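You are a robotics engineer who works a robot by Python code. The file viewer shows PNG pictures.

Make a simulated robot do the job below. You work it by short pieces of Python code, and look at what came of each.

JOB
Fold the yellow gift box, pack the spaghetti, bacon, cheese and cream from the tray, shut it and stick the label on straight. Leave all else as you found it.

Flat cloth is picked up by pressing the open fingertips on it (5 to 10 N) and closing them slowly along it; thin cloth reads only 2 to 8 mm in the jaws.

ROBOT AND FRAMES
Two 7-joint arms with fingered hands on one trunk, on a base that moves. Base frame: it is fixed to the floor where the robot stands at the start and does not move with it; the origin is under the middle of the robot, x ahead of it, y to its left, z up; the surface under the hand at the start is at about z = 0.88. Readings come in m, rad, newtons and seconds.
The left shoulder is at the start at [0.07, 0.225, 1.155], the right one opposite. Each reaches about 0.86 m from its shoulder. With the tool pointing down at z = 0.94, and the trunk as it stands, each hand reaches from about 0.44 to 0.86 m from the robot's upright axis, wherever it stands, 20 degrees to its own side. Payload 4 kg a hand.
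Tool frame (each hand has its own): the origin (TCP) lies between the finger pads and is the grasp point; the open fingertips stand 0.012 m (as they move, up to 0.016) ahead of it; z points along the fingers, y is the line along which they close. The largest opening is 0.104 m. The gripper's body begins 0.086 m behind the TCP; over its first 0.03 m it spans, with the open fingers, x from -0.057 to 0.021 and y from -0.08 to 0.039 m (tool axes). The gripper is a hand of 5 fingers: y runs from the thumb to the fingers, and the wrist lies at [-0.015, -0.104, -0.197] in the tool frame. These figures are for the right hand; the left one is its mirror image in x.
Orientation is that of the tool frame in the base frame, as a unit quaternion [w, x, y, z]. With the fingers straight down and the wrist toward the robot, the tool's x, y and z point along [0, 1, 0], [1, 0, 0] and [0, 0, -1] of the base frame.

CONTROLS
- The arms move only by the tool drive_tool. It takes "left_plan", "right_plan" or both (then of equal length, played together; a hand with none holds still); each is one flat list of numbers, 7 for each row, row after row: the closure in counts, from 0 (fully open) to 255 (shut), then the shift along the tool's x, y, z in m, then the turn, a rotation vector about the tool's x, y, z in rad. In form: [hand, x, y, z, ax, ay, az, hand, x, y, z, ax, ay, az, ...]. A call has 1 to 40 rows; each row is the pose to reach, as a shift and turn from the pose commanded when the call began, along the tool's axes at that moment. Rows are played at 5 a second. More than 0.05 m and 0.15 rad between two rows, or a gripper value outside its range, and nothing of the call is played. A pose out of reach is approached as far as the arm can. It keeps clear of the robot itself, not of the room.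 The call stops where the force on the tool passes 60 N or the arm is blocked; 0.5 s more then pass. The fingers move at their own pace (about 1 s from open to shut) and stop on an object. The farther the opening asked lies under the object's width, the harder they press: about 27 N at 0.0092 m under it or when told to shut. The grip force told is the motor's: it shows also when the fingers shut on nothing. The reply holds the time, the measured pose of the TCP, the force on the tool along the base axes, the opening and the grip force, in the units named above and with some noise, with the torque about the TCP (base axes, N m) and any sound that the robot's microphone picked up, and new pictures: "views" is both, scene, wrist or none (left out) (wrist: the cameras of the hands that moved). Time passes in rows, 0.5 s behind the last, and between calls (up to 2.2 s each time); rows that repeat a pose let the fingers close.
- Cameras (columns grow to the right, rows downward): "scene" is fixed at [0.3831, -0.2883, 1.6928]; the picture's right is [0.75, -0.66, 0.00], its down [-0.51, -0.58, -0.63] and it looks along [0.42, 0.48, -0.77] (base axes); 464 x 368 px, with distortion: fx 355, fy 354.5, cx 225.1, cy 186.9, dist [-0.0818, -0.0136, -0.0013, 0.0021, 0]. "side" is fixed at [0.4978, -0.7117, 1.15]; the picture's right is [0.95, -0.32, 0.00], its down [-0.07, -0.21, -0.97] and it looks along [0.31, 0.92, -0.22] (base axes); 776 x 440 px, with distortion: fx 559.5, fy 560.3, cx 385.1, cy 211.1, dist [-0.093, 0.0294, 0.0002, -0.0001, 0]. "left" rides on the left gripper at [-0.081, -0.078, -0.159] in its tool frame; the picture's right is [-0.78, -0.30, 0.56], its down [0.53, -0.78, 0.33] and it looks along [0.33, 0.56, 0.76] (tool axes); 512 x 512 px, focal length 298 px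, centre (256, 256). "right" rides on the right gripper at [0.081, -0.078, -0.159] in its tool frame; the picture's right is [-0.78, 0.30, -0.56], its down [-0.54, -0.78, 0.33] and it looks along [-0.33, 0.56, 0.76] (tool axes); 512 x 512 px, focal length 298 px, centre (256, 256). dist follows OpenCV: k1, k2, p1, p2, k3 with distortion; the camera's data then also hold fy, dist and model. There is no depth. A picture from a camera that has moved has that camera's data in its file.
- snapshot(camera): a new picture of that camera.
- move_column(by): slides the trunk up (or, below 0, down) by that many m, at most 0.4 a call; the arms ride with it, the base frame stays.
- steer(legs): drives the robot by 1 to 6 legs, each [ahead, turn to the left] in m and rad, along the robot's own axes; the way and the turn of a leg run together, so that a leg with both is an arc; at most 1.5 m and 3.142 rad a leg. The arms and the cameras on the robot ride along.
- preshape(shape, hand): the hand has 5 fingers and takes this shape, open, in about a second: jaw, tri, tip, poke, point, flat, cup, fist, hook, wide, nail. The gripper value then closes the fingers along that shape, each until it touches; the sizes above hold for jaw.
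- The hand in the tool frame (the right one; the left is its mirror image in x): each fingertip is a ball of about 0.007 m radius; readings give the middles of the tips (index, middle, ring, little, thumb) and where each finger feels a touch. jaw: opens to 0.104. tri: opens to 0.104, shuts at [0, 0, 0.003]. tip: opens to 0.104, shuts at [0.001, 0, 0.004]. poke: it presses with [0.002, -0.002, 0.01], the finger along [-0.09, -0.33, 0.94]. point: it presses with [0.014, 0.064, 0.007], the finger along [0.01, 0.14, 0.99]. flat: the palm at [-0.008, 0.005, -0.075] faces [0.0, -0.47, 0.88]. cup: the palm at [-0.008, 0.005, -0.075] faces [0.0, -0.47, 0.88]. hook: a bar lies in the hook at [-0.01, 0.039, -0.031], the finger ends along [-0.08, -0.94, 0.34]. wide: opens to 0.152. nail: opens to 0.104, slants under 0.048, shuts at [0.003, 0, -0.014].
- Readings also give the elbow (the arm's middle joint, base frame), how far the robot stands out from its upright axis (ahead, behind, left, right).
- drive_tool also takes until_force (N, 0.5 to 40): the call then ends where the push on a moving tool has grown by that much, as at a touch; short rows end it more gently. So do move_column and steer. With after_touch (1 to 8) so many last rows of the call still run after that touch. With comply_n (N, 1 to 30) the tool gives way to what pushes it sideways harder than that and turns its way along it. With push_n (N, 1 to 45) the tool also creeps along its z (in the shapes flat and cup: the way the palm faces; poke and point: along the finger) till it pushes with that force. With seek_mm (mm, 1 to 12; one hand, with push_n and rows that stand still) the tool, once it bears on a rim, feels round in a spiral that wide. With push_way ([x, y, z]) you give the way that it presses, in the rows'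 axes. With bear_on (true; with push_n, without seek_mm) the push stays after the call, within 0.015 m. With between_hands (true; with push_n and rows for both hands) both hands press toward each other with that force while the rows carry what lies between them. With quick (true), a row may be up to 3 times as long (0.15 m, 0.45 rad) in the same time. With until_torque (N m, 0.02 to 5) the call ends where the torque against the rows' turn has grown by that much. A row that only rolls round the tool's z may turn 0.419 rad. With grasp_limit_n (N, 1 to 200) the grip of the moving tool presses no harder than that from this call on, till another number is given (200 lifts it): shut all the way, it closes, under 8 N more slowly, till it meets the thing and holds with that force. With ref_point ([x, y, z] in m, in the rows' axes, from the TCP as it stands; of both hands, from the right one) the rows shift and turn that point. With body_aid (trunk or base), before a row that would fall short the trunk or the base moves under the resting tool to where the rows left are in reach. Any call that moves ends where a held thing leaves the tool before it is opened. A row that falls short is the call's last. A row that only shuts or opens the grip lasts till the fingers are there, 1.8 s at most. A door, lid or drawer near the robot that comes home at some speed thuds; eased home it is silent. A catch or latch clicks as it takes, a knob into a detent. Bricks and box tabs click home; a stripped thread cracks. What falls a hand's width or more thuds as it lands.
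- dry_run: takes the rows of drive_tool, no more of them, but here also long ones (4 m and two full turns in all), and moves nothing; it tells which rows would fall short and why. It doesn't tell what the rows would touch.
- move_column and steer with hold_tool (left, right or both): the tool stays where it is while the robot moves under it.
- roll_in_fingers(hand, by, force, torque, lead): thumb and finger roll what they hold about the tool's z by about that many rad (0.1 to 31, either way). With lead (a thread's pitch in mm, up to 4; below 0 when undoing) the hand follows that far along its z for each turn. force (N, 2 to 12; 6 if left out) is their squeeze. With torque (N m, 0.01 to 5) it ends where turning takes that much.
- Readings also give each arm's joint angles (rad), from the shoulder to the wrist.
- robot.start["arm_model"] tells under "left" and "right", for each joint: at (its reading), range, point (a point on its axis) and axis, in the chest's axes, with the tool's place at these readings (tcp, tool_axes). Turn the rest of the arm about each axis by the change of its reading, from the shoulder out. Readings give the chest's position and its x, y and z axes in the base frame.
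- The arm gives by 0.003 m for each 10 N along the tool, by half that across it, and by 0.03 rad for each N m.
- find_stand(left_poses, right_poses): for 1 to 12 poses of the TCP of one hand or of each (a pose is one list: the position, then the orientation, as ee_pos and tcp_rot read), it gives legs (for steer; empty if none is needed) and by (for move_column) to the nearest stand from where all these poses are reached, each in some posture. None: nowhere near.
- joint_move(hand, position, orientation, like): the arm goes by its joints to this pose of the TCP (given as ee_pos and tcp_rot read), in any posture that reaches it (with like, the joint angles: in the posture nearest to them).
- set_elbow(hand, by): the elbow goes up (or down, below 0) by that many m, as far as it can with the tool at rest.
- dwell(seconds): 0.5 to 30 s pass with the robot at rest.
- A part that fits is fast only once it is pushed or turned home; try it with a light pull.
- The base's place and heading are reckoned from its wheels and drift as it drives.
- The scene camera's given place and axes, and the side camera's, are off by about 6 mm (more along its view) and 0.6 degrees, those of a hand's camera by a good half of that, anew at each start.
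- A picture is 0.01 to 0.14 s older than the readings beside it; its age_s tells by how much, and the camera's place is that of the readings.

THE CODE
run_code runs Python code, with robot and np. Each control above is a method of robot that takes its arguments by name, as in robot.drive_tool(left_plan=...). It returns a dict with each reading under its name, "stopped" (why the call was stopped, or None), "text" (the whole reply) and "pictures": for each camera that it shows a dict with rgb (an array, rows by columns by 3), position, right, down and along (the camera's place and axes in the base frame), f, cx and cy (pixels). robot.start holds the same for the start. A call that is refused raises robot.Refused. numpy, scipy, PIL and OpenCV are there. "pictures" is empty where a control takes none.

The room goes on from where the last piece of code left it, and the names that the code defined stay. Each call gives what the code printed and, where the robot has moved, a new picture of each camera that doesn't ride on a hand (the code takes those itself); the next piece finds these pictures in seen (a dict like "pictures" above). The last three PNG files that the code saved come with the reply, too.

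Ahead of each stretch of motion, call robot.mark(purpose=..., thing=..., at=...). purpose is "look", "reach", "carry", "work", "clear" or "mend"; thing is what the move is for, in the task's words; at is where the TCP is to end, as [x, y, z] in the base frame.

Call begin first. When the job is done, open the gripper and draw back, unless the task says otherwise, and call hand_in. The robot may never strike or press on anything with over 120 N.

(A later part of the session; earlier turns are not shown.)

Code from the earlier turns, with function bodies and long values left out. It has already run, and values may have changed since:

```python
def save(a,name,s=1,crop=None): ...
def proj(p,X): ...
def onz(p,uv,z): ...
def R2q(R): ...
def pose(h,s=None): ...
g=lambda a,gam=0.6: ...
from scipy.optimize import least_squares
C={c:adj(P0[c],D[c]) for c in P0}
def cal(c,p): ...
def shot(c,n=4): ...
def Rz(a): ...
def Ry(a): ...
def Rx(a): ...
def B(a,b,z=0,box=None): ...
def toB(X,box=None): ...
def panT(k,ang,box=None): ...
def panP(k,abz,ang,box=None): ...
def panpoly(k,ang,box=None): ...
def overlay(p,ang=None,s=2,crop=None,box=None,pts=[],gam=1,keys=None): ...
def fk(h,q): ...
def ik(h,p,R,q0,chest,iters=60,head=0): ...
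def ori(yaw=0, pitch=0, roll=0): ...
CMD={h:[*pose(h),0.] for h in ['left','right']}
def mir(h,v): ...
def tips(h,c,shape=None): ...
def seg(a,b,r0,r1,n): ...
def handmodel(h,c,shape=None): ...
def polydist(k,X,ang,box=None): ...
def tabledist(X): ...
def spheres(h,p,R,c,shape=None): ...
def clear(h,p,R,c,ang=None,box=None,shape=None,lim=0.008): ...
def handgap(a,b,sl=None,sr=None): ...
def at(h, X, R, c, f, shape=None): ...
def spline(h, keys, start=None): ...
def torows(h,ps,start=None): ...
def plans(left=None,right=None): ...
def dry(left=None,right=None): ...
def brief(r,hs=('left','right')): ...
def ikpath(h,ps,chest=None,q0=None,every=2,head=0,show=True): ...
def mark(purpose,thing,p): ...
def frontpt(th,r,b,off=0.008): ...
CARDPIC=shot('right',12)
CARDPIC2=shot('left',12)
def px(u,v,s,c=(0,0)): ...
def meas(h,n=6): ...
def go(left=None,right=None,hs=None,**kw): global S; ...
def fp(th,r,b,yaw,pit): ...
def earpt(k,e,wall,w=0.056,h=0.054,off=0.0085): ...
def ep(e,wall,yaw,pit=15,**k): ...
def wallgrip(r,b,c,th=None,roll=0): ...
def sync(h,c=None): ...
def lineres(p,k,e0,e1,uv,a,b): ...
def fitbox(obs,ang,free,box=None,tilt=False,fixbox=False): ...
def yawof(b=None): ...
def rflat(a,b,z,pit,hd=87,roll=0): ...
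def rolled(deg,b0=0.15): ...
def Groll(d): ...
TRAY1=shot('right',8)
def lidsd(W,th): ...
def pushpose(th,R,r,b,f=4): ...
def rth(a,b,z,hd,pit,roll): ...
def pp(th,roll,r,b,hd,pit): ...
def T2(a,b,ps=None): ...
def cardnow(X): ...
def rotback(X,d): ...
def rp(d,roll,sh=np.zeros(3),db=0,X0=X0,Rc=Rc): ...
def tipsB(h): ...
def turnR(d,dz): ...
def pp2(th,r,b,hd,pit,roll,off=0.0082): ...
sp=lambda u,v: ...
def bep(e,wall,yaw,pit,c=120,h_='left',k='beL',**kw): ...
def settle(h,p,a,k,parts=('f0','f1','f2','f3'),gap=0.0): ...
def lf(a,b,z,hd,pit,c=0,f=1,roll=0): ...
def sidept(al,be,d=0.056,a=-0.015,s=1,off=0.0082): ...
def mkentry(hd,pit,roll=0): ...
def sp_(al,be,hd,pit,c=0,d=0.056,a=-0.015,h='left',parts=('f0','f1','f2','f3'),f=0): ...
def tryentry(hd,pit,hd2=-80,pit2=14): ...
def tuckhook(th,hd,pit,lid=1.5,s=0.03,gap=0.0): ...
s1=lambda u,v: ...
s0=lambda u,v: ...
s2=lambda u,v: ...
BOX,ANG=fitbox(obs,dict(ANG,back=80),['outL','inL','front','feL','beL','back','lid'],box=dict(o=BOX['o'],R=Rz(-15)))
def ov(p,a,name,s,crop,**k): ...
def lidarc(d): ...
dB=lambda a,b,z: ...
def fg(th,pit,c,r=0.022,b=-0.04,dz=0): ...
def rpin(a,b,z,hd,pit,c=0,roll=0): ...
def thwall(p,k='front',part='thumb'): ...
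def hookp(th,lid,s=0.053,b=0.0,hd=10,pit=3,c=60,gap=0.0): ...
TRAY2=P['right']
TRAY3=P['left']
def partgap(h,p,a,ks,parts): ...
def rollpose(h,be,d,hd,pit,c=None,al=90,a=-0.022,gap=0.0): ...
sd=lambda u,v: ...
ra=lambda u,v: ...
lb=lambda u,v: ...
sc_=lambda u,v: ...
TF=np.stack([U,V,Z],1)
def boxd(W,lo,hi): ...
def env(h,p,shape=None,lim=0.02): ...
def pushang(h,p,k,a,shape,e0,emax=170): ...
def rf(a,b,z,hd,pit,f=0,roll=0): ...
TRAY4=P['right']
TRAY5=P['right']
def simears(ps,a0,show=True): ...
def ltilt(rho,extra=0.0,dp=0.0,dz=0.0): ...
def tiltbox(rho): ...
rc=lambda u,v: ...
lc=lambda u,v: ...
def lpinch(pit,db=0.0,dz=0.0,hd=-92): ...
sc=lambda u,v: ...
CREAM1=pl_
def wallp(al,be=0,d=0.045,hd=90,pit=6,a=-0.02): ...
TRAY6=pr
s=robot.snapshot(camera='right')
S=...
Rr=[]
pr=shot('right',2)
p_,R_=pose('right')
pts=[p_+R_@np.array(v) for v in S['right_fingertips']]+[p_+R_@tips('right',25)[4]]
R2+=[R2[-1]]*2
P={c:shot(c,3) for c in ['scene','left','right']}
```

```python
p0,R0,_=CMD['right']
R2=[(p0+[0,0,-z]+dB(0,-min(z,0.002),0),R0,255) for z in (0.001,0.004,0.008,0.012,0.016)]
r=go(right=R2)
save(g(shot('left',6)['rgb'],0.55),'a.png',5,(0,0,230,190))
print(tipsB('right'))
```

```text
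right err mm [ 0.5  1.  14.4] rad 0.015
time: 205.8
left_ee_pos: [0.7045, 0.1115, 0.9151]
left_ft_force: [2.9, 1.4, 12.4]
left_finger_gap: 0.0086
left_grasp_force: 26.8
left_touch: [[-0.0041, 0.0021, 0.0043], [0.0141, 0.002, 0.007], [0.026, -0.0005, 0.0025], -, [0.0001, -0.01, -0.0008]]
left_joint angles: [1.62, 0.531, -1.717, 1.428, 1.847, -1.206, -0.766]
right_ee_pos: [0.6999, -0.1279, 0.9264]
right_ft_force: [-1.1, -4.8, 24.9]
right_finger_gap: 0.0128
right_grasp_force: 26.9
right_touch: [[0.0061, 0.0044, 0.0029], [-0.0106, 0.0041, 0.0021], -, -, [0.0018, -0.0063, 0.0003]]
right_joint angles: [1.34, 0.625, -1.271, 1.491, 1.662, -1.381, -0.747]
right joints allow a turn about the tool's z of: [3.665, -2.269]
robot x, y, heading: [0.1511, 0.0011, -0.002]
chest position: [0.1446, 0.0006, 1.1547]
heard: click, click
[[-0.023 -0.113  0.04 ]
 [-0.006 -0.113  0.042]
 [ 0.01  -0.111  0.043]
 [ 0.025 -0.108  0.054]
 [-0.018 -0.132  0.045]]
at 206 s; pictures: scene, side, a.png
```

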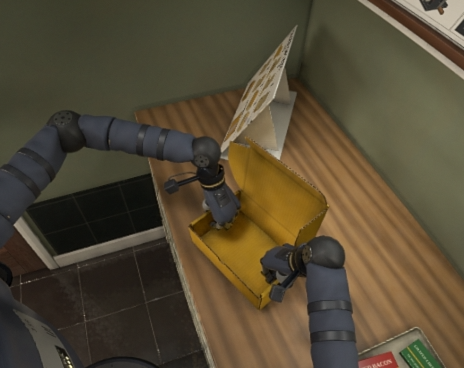

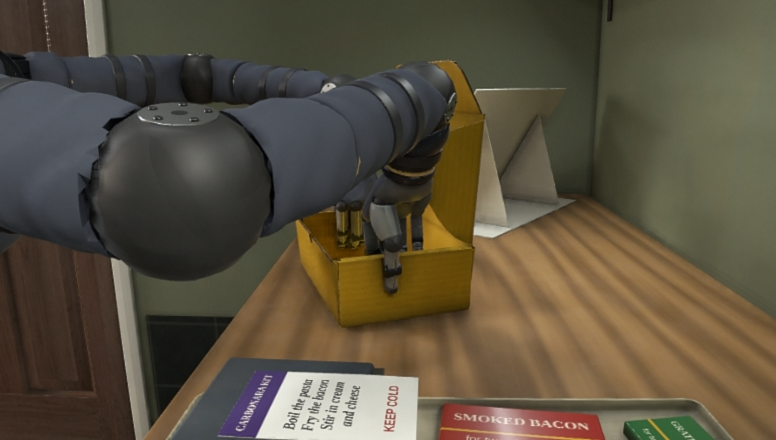

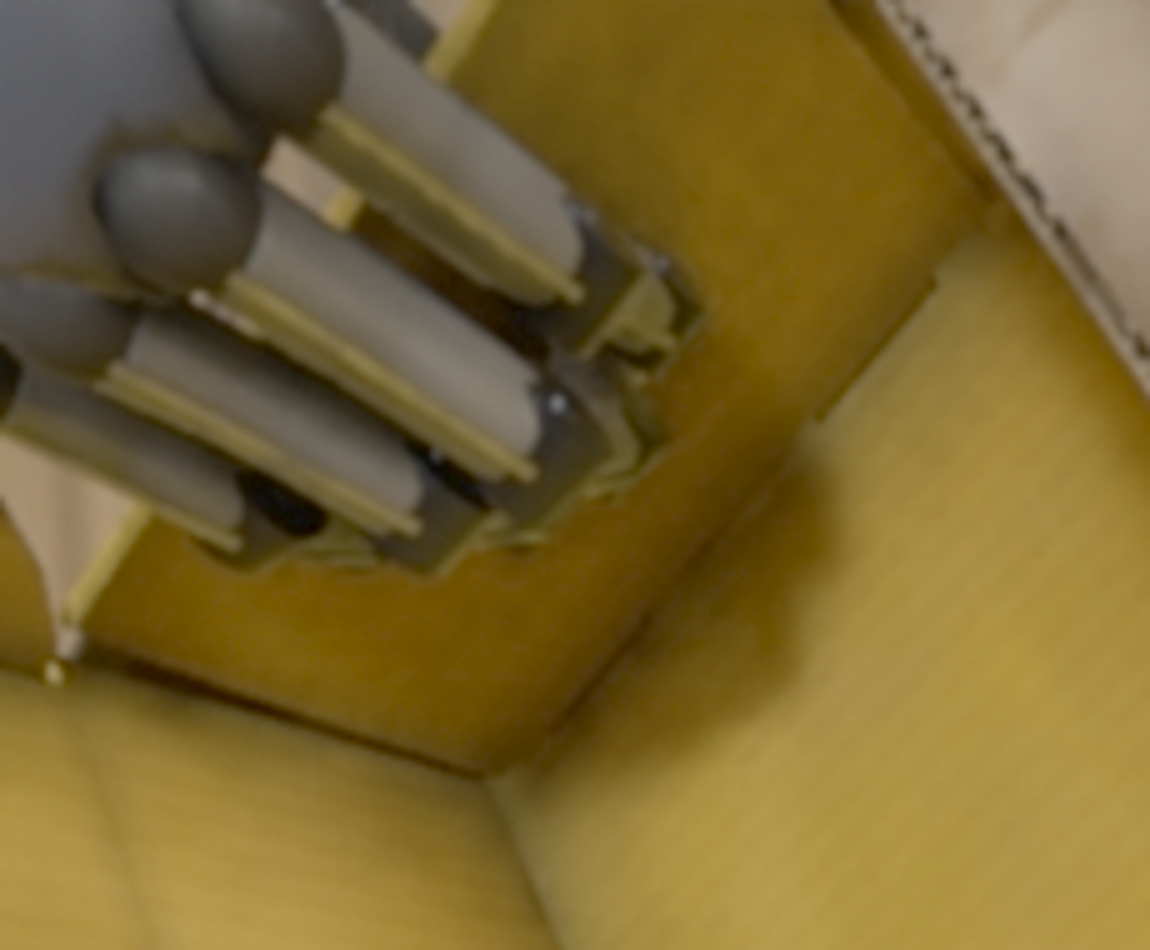

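```python
ANG.update(strR=90,inR=90,outR=90,feR=90,beR=90,dfR=90,front=85,back=86,lid=2,tuck=30)
save(g(TRAY4['rgb'],0.7),'a.png',4,(0,220,300,512))
save(g(TRAY5['rgb'],0.7),'b.png',2.5,(0,0,440,512))
save(g(CARDPIC2['rgb'],0.8),'c.png',2.5)
```

```text
at 206 s; pictures: a.png, b.png, c.png
```

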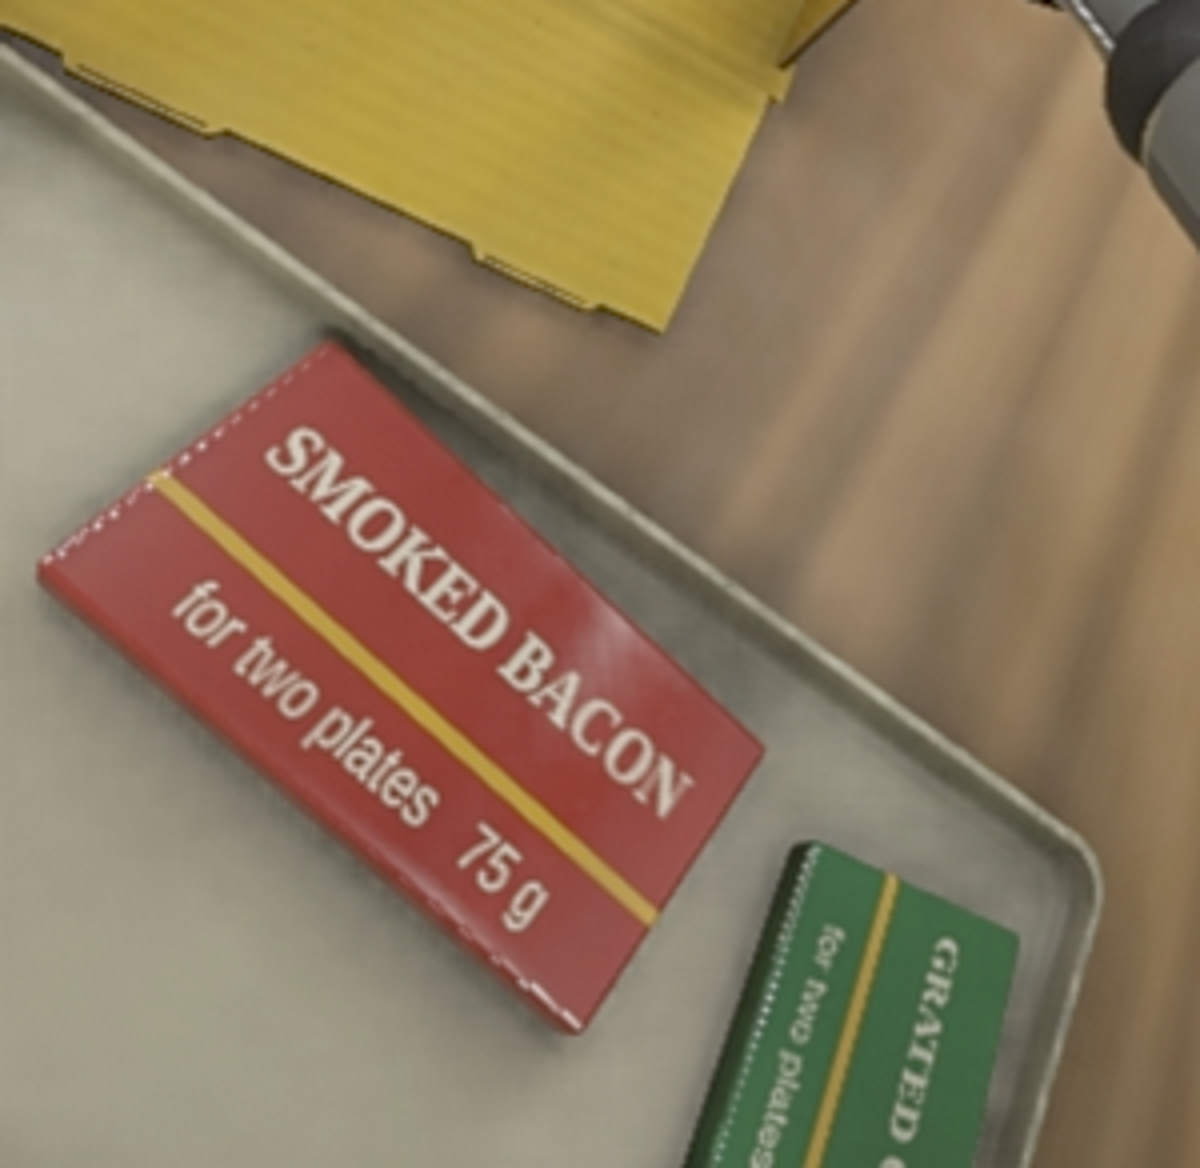

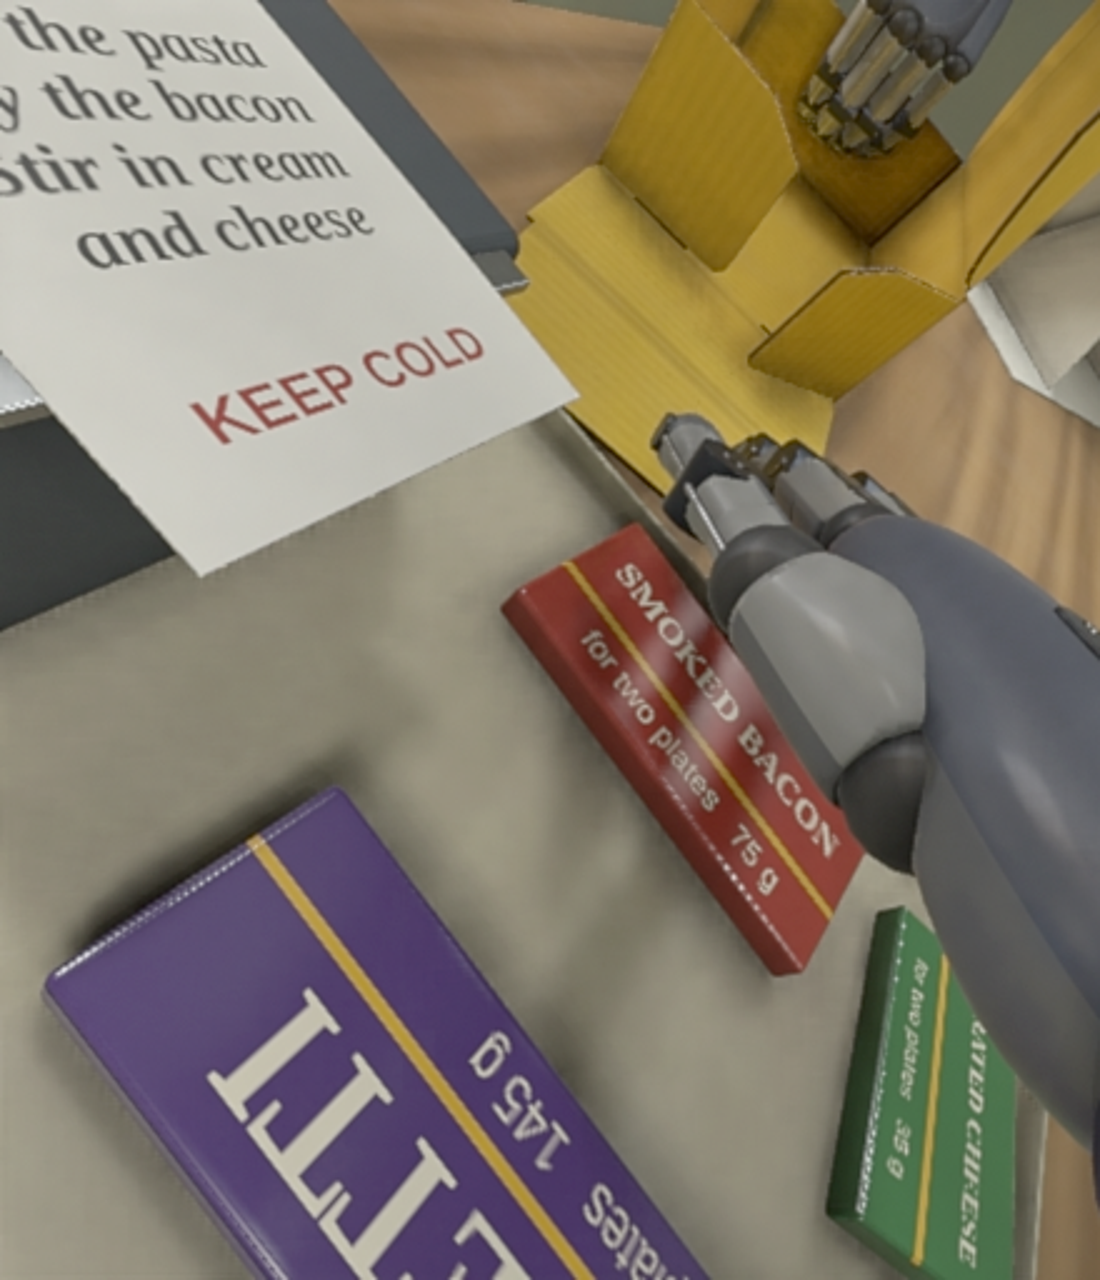

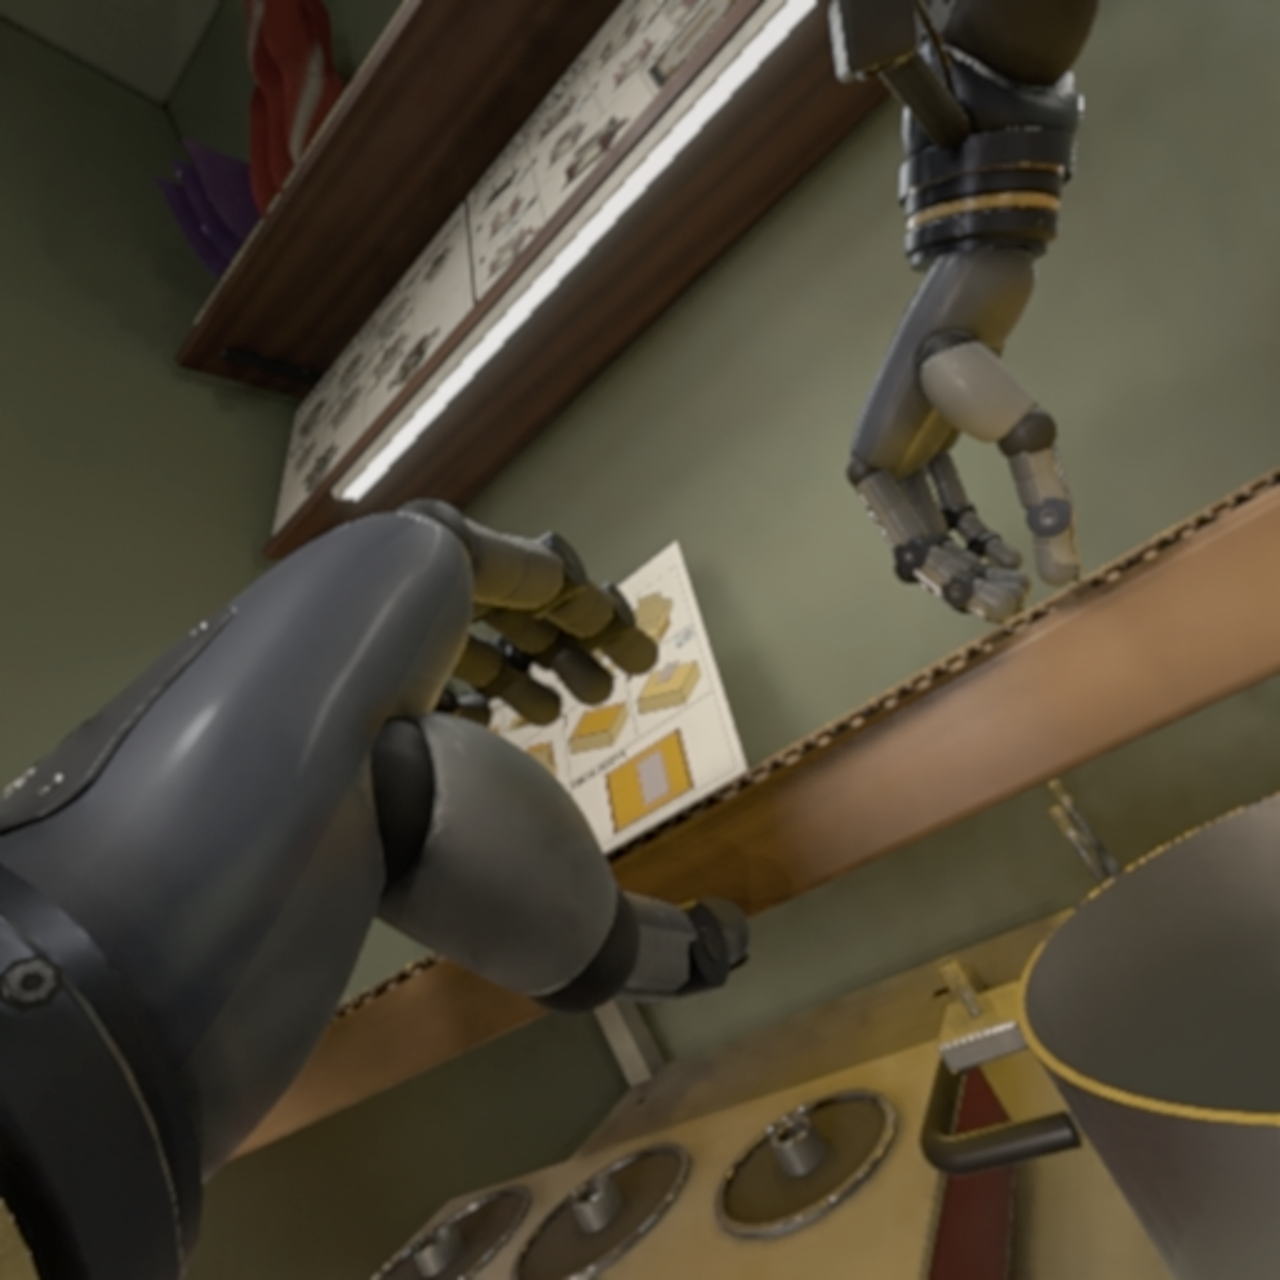

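```python
t4=lambda u,v:px(u,v,4,(0,220)); t5=lambda u,v:px(u,v,2.5,(0,0)); t1=lambda u,v:px(u,v,2,(0,0)); t6=lambda u,v:px(u-768,v,1.5,(0,0))
# P at the time of the first triangulation
def fititem(obs,x0,z0=0.884):
    # x: cx,cy,yaw,L,W,ztop ; obs: (pic,(sl,sw,top),uv)
    def pt(x,s): return np.r_[x[:2],0]+Rz(x[2])@[s[0]*x[3]/2,s[1]*x[4]/2,x[5] if s[2] else z0]
    so=least_squares(lambda x:np.concatenate([proj(p,pt(x,s))-np.array(uv) for p,s,uv in obs]),x0,x_scale=[.001,.001,1,.001,.001,.001])
    print(np.round(so.x,4),'res',np.round(so.fun,1)); return so.x
IT={}
IT['bacon']=fititem([(TRAY4,(-1,1,1),t4(332,337)),(TRAY4,(1,1,1),t4(767,748)),(TRAY4,(1,-1,1),t4(583,1031)),(TRAY4,(-1,-1,1),t4(40,560)),
 (TRAY5,(-1,1,1),t5(639,521)),(TRAY5,(-1,-1,1),t5(516,590)),(TRAY5,(1,-1,1),t5(801,973)),(TRAY1,(-1,1,1),t1(152,509)),(TRAY1,(1,1,1),t1(573,745)),(TRAY1,(1,-1,1),t1(531,997)),
 (TRAY6,(-1,1,1),t6(1058,477)),(TRAY6,(1,1,1),t6(1216,703)),(TRAY6,(-1,-1,1),t6(941,566))],[0.715,-0.39,-28,0.12,0.052,0.896])
IT['cheese']=fititem([(TRAY4,(-1,1,1),t4(812,838)),(TRAY4,(1,1,1),t4(1021,934)),(TRAY5,(-1,1,1),t5(905,906)),(TRAY5,(-1,-1,1),t5(856,1219)),(TRAY5,(-1,-1,0),t5(828,1212)),(TRAY1,(-1,1,1),t1(614,799)),(TRAY1,(1,1,1),t1(741,817)),
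 (TRAY2,(-1,-1,1),px(474,411,5,(280,350))),(TRAY2,(1,-1,1),px(503,285,5,(280,350)))][:7],[0.815,-0.455,-16,0.054,0.078,0.896])
save(g(TRAY2['rgb'],0.7),'a.png',5,(280,350,460,512))
save(g(CREAM1['rgb'],0.7),'b.png',8,(230,0,370,130))
save(g(CARDPIC['rgb'],0.8),'c.png',2.5)
```

```text
[  0.718   -0.3909 -28.7899   0.1252   0.0573   0.8928] res [-1.1 -0.2 -0.3  0.6 -1.9  1.7 -2.5 -0.2 -0.1  0.9  0.4 -0.1  1.5  1.7
  0.5 -1.9 -1.2  0.1 -1.1 -2.8  0.   1.1  1.2  0.8  1.7  0.9]
[  0.8182  -0.4591 -13.766    0.0587   0.0839   0.893 ] res [-0.9  0.5  0.   1.4 -0.5 -0.3  0.8 -0.6  0.   0.7  0.4 -1.2 -0.7 -0.1]
at 206 s; pictures: a.png, b.png, c.png
```

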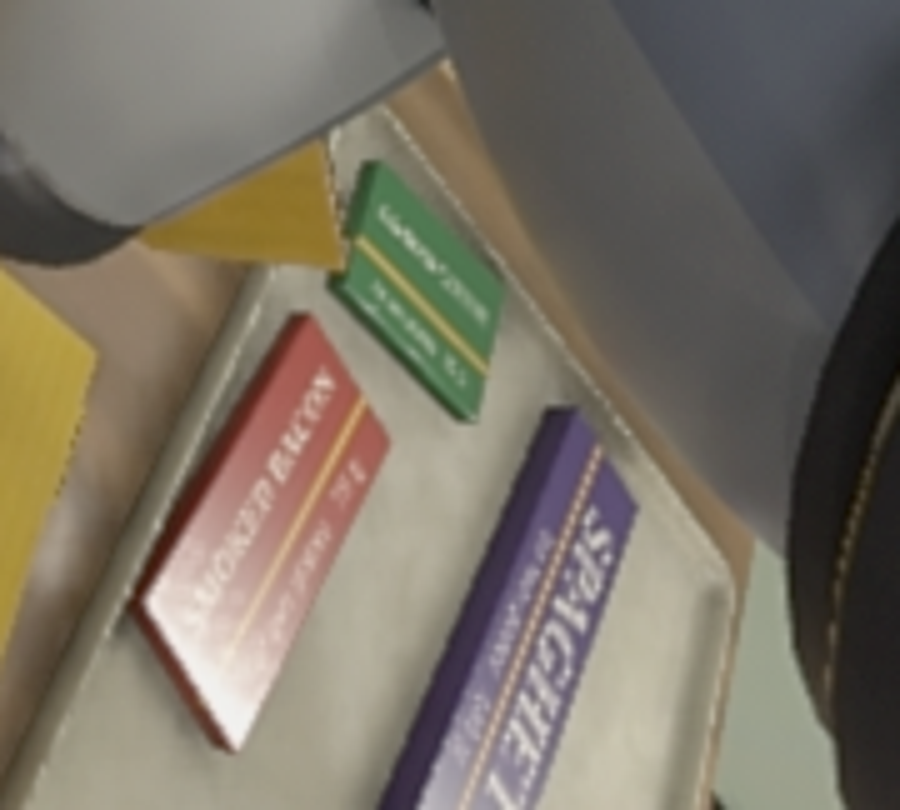

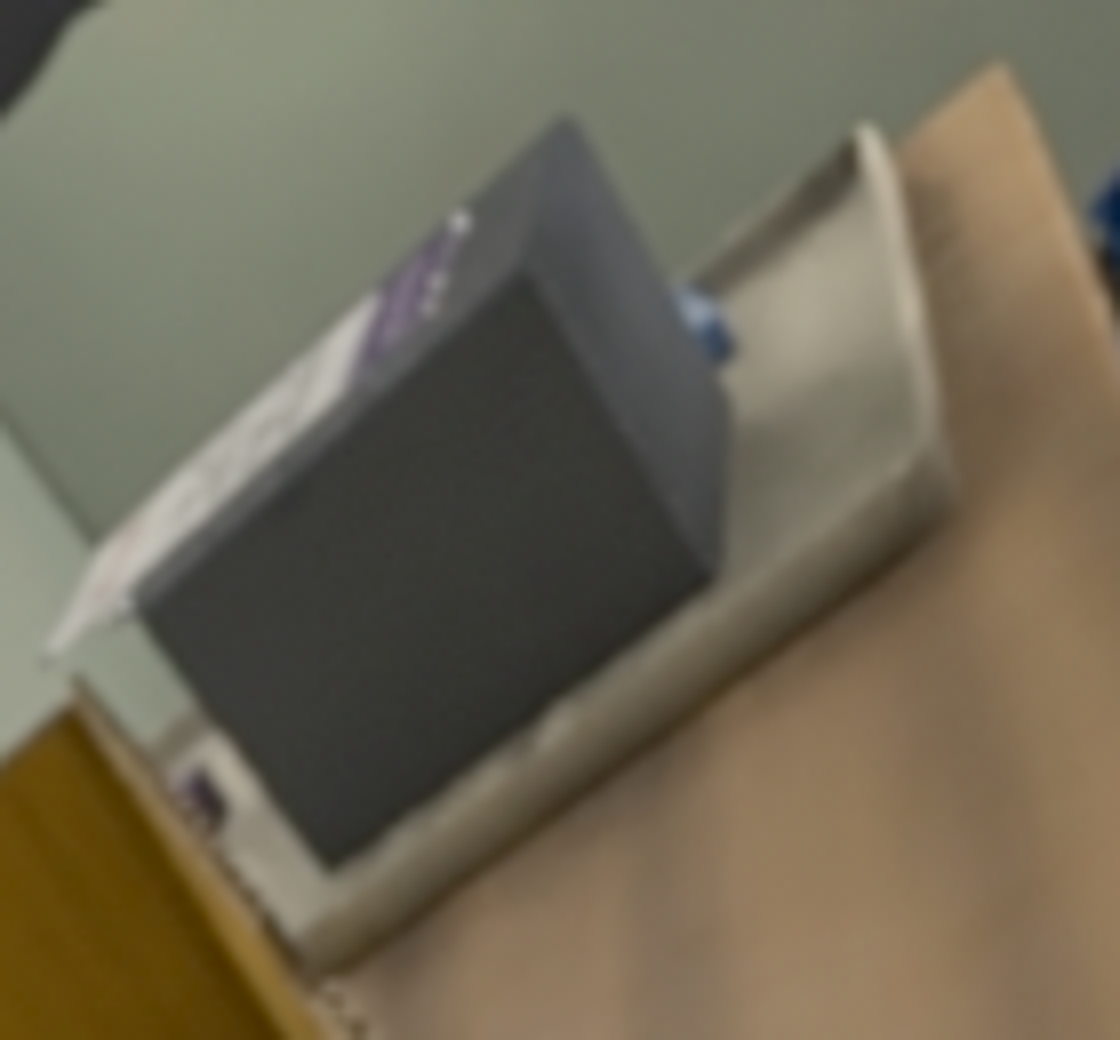

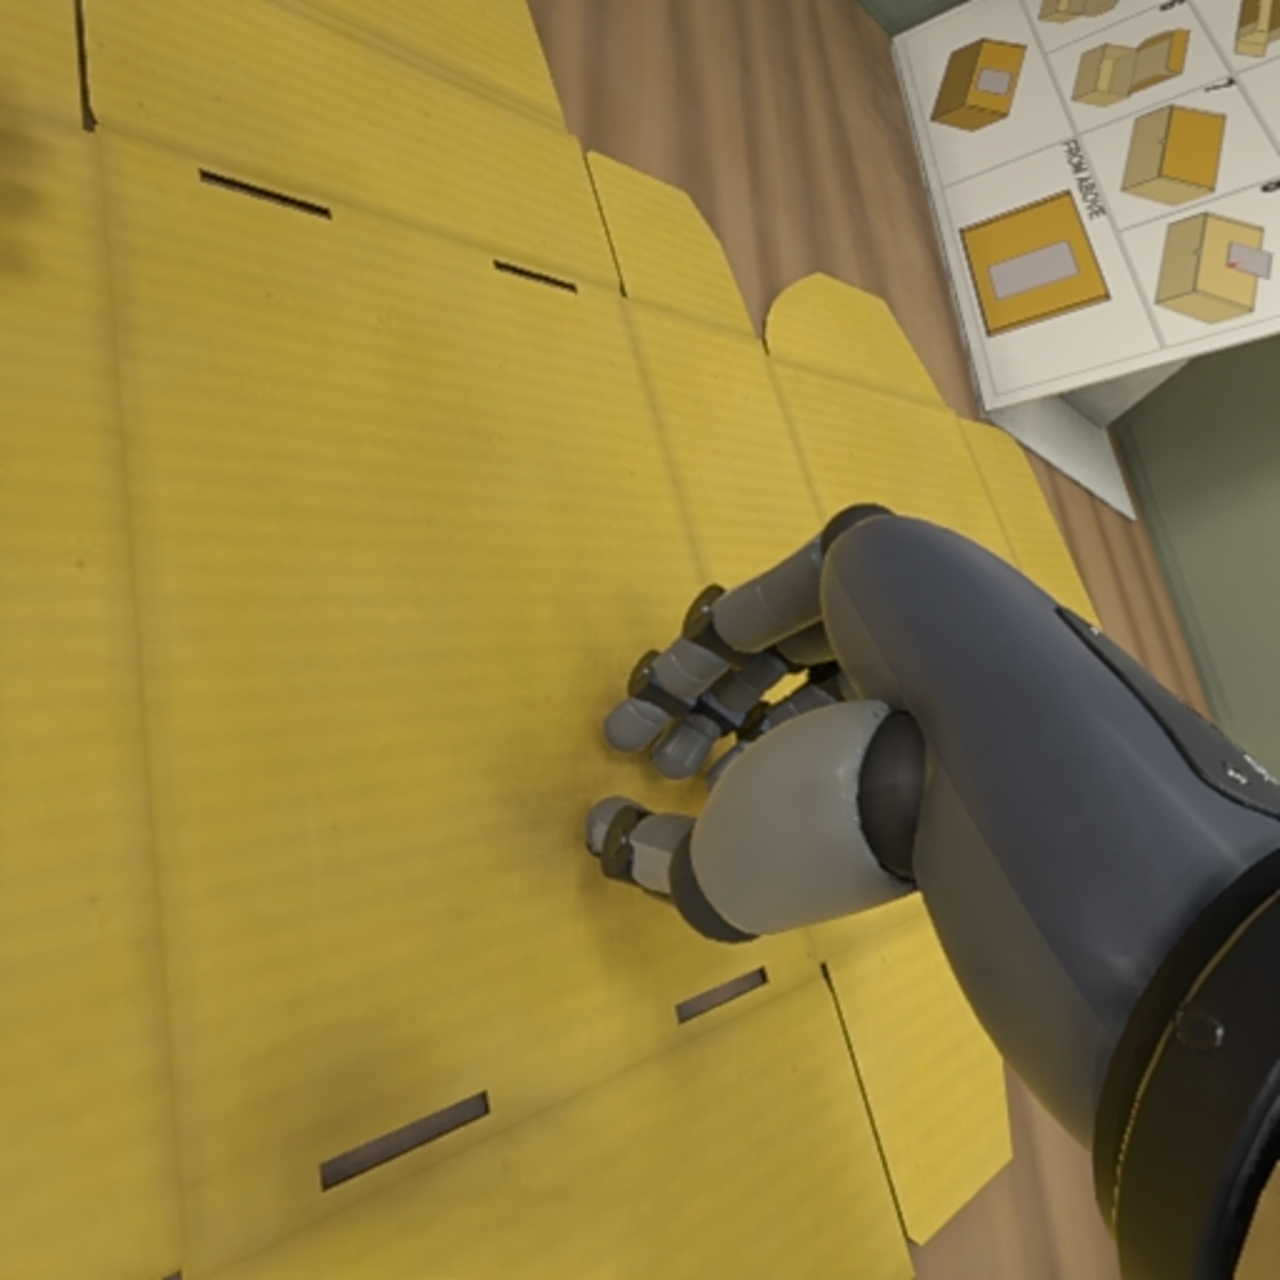

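```python
t2=lambda u,v:px(u,v,5,(280,350)); t3=lambda u,v:px(u,v,6,(130,0))
for nm,p,uv,c in (('bacon',TRAY5,t5(500,608),(-1,-1)),('bacon',TRAY5,t5(777,976),(1,-1)),('cheese',TRAY5,t5(828,1214),(-1,-1)),('cheese',TRAY5,t5(877,910),(-1,1))):
    x=IT[nm]; X=np.r_[x[:2],0]+Rz(x[2])@[c[0]*x[3]/2,c[1]*x[4]/2,0]
    zs=np.arange(0.87,0.9,0.0005); e=[np.linalg.norm(proj(p,X+[0,0,z])-np.array(uv)) for z in zs]; print(nm,zs[np.argmin(e)],min(e))
IT['spag']=fititem([(TRAY5,(-1,1,1),t5(337,785)),(TRAY5,(-1,-1,1),t5(46,980)),(TRAY2,(1,1,1),t2(577,408)),(TRAY2,(1,-1,1),t2(639,506)),(TRAY2,(1,1,0),t2(546,408)),
  (TRAY3,(1,1,1),t3(164,458)),(TRAY3,(-1,-1,1),t3(567,84)),(TRAY3,(-1,1,1),t3(549,172)),(TRAY3,(-1,1,0),t3(569,212)),(TRAY3,(1,1,0),t3(190,481))],[0.69,-0.52,-22,0.2,0.05,0.905],z0=0.8825)
def itempts(x,z0=0.8825):
    return np.array([np.r_[x[:2],0]+Rz(x[2])@[a*x[3]/2,b*x[4]/2,z] for z in (x[5],z0) for a,b in ((-1,-1),(1,-1),(1,1),(-1,1))])
x=IT['spag']
for uv in ((703,1278),(250,1270)): X=onz(TRAY5,t5(*uv),x[5]); print(np.round(Rz(-x[2])@(X-np.r_[x[:2],x[5]]),4))
c0=C['right']
for uv in ((697,966),(762,1010),(703,926),(783,862)): print(np.round(onz(c0,t1(*uv),0.90),3),np.round(onz(c0,t1(*uv),0.90)@TF,3))
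save(g(c0['rgb'],0.8),'a.png',7,(270,380,420,512))
save(overlay(TRAY5,None,2,gam=0.7,pts=np.vstack([itempts(v) for v in IT.values()])),'b.png')
save(overlay(TRAY2,None,5,(280,350,460,512),gam=0.7,pts=np.vstack([itempts(v) for v in IT.values()])),'c.png')
```

```text
bacon 0.8829999999999986 0.4107869184720559
bacon 0.8829999999999986 2.2221014696363364
cheese 0.8839999999999985 0.10202989687003367
cheese 0.8829999999999986 0.5218295388347726
[  0.7052  -0.5224 -27.9507   0.1951   0.0467   0.9011] res [-1.2 -0.   0.  -0.1  1.4  0.9  1.2  0.7 -0.6  0.2 -0.2  1.1 -0.6  0.7
 -1.7  1.3  1.3  3.4  2.   3.7]
[0.0152 0.0217 0.    ]
[-0.0495 -0.0253  0.    ]
[ 0.442 -0.452  0.9  ] [ 0.581 -0.249  0.9  ]
[ 0.433 -0.516  0.9  ] [ 0.598 -0.311  0.9  ]
[ 0.463 -0.454  0.9  ] [ 0.602 -0.242  0.9  ]
[ 0.523 -0.53   0.9  ] [ 0.687 -0.29   0.9  ]
at 206 s; pictures: a.png, b.png, c.png
```

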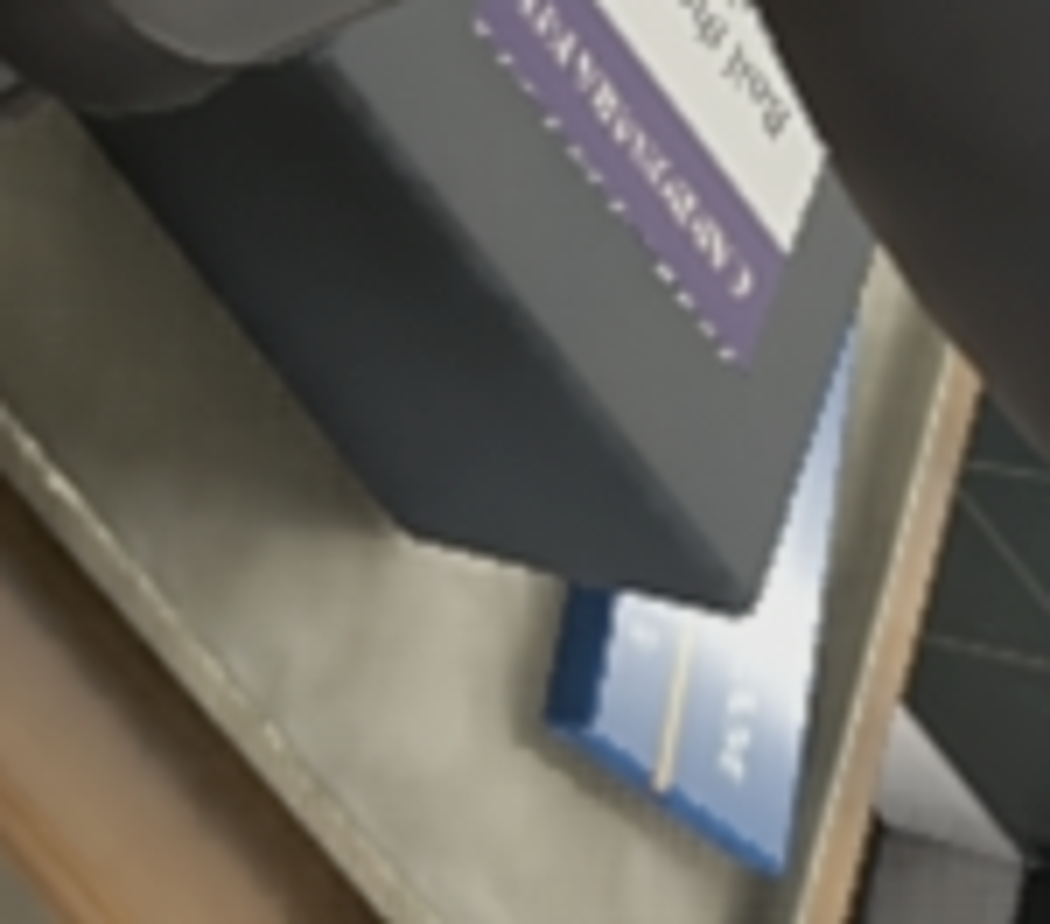

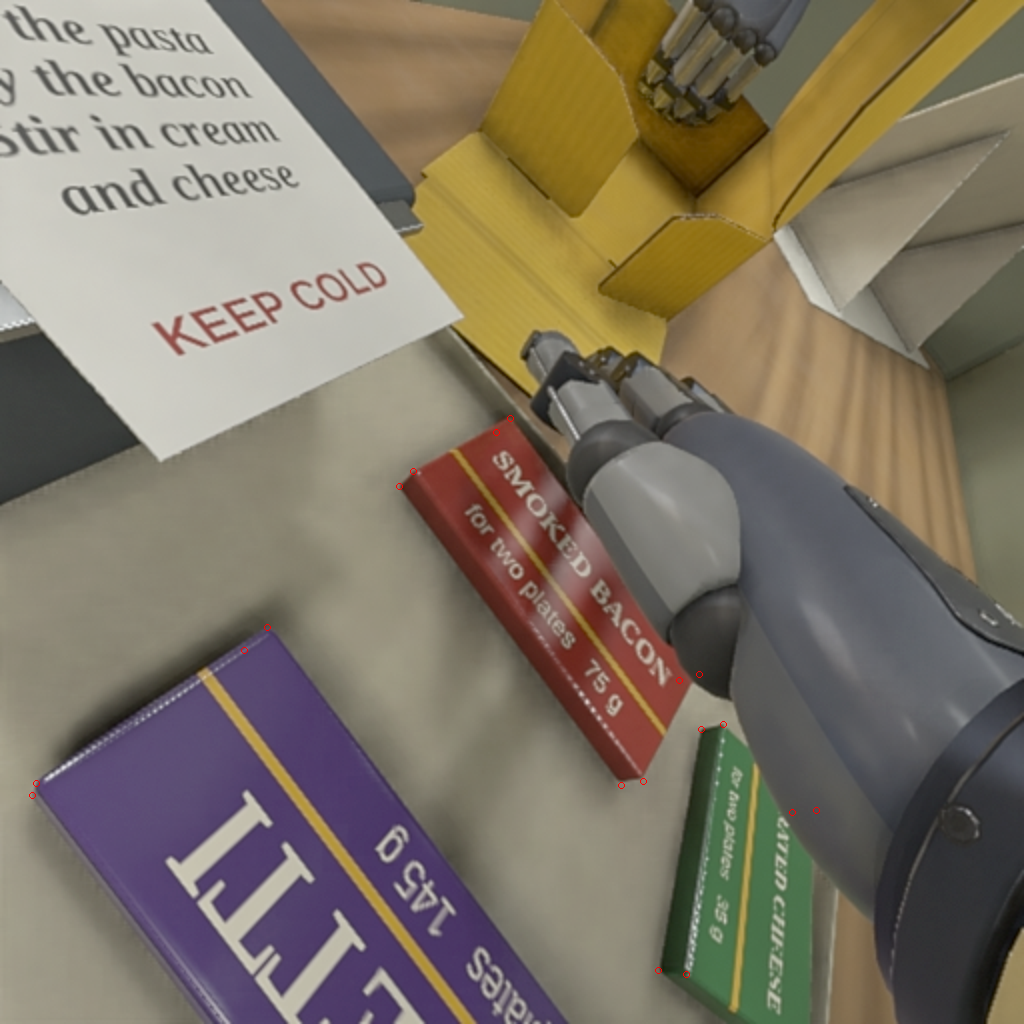

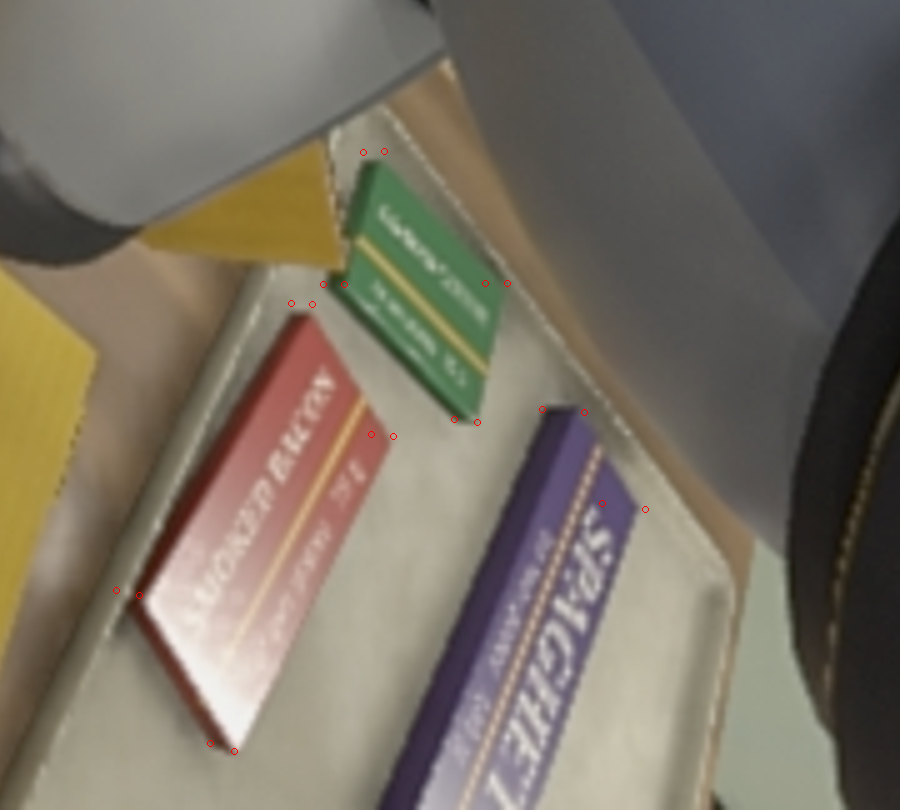

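```python
def simflap(h,k,ps,a0,show=True,shape=None):
    a=dict(a0); mx=max(0,2*(a0[k]-5))
    for i,p in enumerate(ps):
        rest=min(a[k],0.5*mx+5); e=a[k]; W,r,nm=spheres(h,*p,shape)
        while e-1.5>=rest and (polydist(k,W,dict(a,**{k:e-1.5}))-r).min()>=0: e-=1.5
        e0=e
        while e<178:
            d=polydist(k,W,dict(a,**{k:e}))-r
            if d.min()>=0: break
            e+=1.5
        a[k]=e; mx=max(mx,e); j=d.argmin(); R,t=panT(k,a); Q=(W[j]-t)@R
        inf=(str(nm[j]),np.round(Q[:2],3).tolist()) if e>e0 else None
        cl=[c for c in clear(h,*p,a,shape=shape,lim=0.008) if not c.startswith(k)]
        if show: print(i,np.round(toB(p[0]+p[1]@tips(h,p[2],shape)[0]),3),round(e),inf,cl)
    return a
pL,RL=pose('left')
KL=[(2,(pL+[0,0,0.002],RL,190)),(4,lf(-0.02,0.10,0.10,-88,-4,110,0)),(4,lf(0.035,0.205,0.135,-88,6,40,0)),(3,lf(0.102,0.205,0.14,-88,8,40,0)),(2,lf(0.10,0.168,0.14,-88,8,40,0)),
    (3,lf(0.055,0.158,0.14,-84,9,40,0)),(3,lf(0.022,0.115,0.14,-70,12,40,0)),(3,lf(0.028,0.065,0.14,-45,15,40,0)),(3,lf(0.062,0.042,0.14,-25,17,40,0)),(3,lf(0.0,0.07,0.15,-38,14,40,0)),(4,lf(-0.06,0.19,0.16,-55,10,40,0))]
Lp=spline('left',KL); a1=simflap('left','dfL',Lp,ANG); print(torows('left',Lp)[1],len(Lp)); q=ikpath('left',Lp,every=4)
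print(min(handgap(p,(*pose('right'),255))[0] for p in Lp))
```

```text
0 [-0.021  0.105  0.02 ] 0 None ['feL-thumb 6', 'outL-thumb 2', 'strL-thumb 4', 'inL-f0 4']
1 [-0.022  0.094  0.028] 0 None []
2 [-0.022  0.089  0.041] 0 None []
3 [-0.021  0.089  0.062] 0 None []
4 [-0.02   0.093  0.084] 0 None []
5 [-0.02  0.1   0.1 ] 0 None []
6 [-0.015  0.12   0.111] 0 None []
7 [-0.001  0.156  0.121] 0 None []
8 [0.017 0.19  0.13 ] 0 None []
9 [0.035 0.205 0.135] 0 None []
10 [0.06  0.205 0.137] 0 None []
11 [0.088 0.206 0.139] 0 None []
12 [0.102 0.205 0.14 ] 0 None []
13 [0.102 0.188 0.14 ] 0 None []
14 [0.1   0.168 0.14 ] 2 ('f0', [0.264, 0.181]) []
15 [0.091 0.164 0.14 ] 10 ('f0', [0.264, 0.176]) []
16 [0.072 0.162 0.14 ] 28 ('f0', [0.221, 0.164]) []
17 [0.055 0.158 0.14 ] 46 ('f0', [0.221, 0.169]) []
18 [0.041 0.148 0.14 ] 63 ('f0', [0.22, 0.172]) []
19 [0.029 0.132 0.14 ] 81 ('f0', [0.22, 0.177]) []
20 [0.022 0.115 0.14 ] 96 ('f0', [0.219, 0.181]) []
21 [0.021 0.097 0.14 ] 110 ('f0', [0.219, 0.184]) []
22 [0.023 0.079 0.14 ] 124 ('f1', [0.218, 0.172]) []
23 [0.028 0.065 0.14 ] 135 ('f1', [0.218, 0.175]) []
24 [0.04  0.054 0.14 ] 150 ('f2', [0.222, 0.157]) []
25 [0.055 0.045 0.14 ] 166 ('f2', [0.223, 0.156]) []
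26 [0.062 0.042 0.14 ] 174 ('f2', [0.223, 0.157]) ['lid-f2 5']
27 [0.05  0.046 0.142] 159 None []
28 [0.024 0.056 0.146] 135 None []
29 [0.   0.07 0.15] 111 None []
30 [-0.018  0.095  0.153] 93 None []
31 [-0.037  0.131  0.156] 93 None []
32 [-0.052  0.167  0.159] 93 None []
33 [-0.06  0.19  0.16] 93 None []
[0.04407254 0.15925955] 34
0 [ 1.58  0.53 -1.66  1.42  1.8  -1.25 -0.76] e0 a0 elb [0.51 0.37 1.15]
4 [ 1.56  0.67 -1.49  1.46  1.91 -1.27 -0.8 ] e0 a0 elb [0.49 0.41 1.15]
8 [ 1.49  0.8  -1.31  1.15  2.11 -1.46 -1.2 ] e0 a0 elb [0.46 0.45 1.14]
12 [ 1.62  0.27 -0.95  0.06  1.72 -1.77 -1.71] e17 a4 elb [0.54 0.3  1.18]
16 [ 1.59  0.23 -0.75  0.06  1.55 -1.77 -1.61] e26 a4 elb [0.54 0.29 1.17]
20 [ 1.56  0.19 -0.6   0.06  1.45 -1.7  -1.38] e101 a14 elb [0.54 0.28 1.17]
24 [ 1.6  -0.02 -0.64  0.06  1.23 -1.33 -0.74] e169 a24 elb [0.54 0.21 1.18]
28 [ 1.64 -0.06 -0.62  0.06  1.13 -1.36 -0.62] e184 a26 elb [0.54 0.19 1.19]
32 [ 1.62  0.31 -0.47  0.06  1.25 -1.8  -1.18] e181 a24 elb [0.53 0.32 1.19]
33 [ 1.62  0.36 -0.46  0.06  1.25 -1.85 -1.26] e176 a23 elb [0.52 0.34 1.19]
0.116
at 206 s; pictures: none, as the robot has not moved
```

```python
KL=[(2,(pL+[0,0,0.002],RL,190)),(4,lf(-0.02,0.10,0.10,-86,-4,110,0)),(4,lf(0.035,0.20,0.135,-72,6,40,0)),(3,lf(0.104,0.203,0.14,-66,8,40,0)),(2,lf(0.102,0.166,0.14,-66,8,40,0)),
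    (3,lf(0.056,0.157,0.14,-65,9,40,0)),(3,lf(0.026,0.115,0.14,-58,12,40,0)),(3,lf(0.03,0.066,0.14,-42,15,40,0)),(3,lf(0.055,0.046,0.14,-27,17,40,0)),(3,lf(0.0,0.07,0.15,-36,14,40,0)),(4,lf(-0.07,0.20,0.16,-50,10,40,0))]
Lp=spline('left',KL); a1=simflap('left','dfL',Lp,ANG); print(torows('left',Lp)[1],len(Lp)); q=ikpath('left',Lp,every=4)
r=robot.dry_run(**plans(Lp)); print(r['text'][:300])
```

```text
0 [-0.021  0.105  0.02 ] 0 None ['feL-thumb 6', 'outL-thumb 2', 'strL-thumb 4', 'inL-f0 4']
1 [-0.022  0.094  0.028] 0 None []
2 [-0.022  0.089  0.041] 0 None []
3 [-0.022  0.089  0.062] 0 None []
4 [-0.021  0.094  0.084] 0 None []
5 [-0.02  0.1   0.1 ] 0 None []
6 [-0.014  0.119  0.111] 0 None []
7 [-0.     0.152  0.121] 0 None []
8 [0.017 0.185 0.13 ] 0 None []
9 [0.035 0.2   0.135] 0 None []
10 [0.06  0.201 0.137] 0 None []
11 [0.09  0.203 0.139] 0 None []
12 [0.104 0.203 0.14 ] 0 None []
13 [0.104 0.186 0.14 ] 0 None []
14 [0.102 0.166 0.14 ] 8 ('f0', [0.269, 0.188]) []
15 [0.092 0.162 0.14 ] 16 ('f0', [0.269, 0.185]) []
16 [0.073 0.16  0.14 ] 32 ('f0', [0.263, 0.176]) []
17 [0.056 0.157 0.14 ] 46 ('f0', [0.221, 0.168]) []
18 [0.043 0.147 0.14 ] 63 ('f0', [0.22, 0.17]) []
19 [0.032 0.132 0.14 ] 81 ('f0', [0.22, 0.173]) []
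20 [0.026 0.115 0.14 ] 98 ('f0', [0.22, 0.176]) []
21 [0.025 0.098 0.14 ] 112 ('f0', [0.219, 0.179]) []
22 [0.027 0.08  0.14 ] 124 ('f0', [0.22, 0.185]) []
23 [0.03  0.066 0.14 ] 135 ('f1', [0.218, 0.173]) []
24 [0.038 0.056 0.14 ] 146 ('f1', [0.218, 0.174]) []
25 [0.05  0.049 0.14 ] 159 ('f2', [0.223, 0.156]) []
26 [0.055 0.046 0.14 ] 165 ('f2', [0.223, 0.156]) []
27 [0.045 0.049 0.142] 153 None []
28 [0.022 0.058 0.146] 132 None []
29 [0.   0.07 0.15] 111 None []
30 [-0.02   0.095  0.153] 88 None []
31 [-0.041  0.135  0.156] 88 None []
32 [-0.059  0.174  0.159] 88 None []
33 [-0.07  0.2   0.16] 88 None []
[0.04700272 0.10893905] 34
0 [ 1.57  0.53 -1.66  1.41  1.8  -1.25 -0.77] e0 a0 elb [0.51 0.37 1.15]
4 [ 1.56  0.67 -1.49  1.47  1.91 -1.27 -0.79] e0 a0 elb [0.48 0.42 1.15]
8 [ 1.47  0.93 -1.33  1.39  2.04 -1.26 -0.92] e0 a0 elb [0.43 0.48 1.14]
12 [ 1.46  0.77 -1.25  1.05  2.01 -1.26 -0.96] e0 a0 elb [0.46 0.44 1.13]
16 [ 1.41  0.83 -1.22  1.31  1.94 -1.16 -0.77] e0 a0 elb [0.45 0.46 1.12]
20 [ 1.36  0.97 -1.25  1.73  1.75 -0.92 -0.36] e0 a0 elb [0.41 0.49 1.12]
24 [ 1.39  0.86 -1.35  2.    1.   -0.89  0.63] e0 a0 elb [0.44 0.46 1.12]
28 [ 1.39  0.87 -1.33  2.08  0.93 -0.99  0.76] e0 a0 elb [0.44 0.46 1.12]
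32 [ 1.43  1.33 -1.28  2.13  1.66 -0.88 -0.06] e0 a0 elb [0.31 0.54 1.15]
33 [ 1.4   1.4  -1.25  2.1   1.79 -0.91 -0.23] e0 a0 elb [0.29 0.55 1.15]
every row is in reach
left fingertips at the last pose, as now bent (base frame): [[0.612, 0.241, 1.019], [0.623, 0.251, 1.019], [0.635, 0.262, 1.021], [0.646, 0.272, 1.034], [0.601, 0.258, 1.017]]
at 206 s; pictures: scene, side
```

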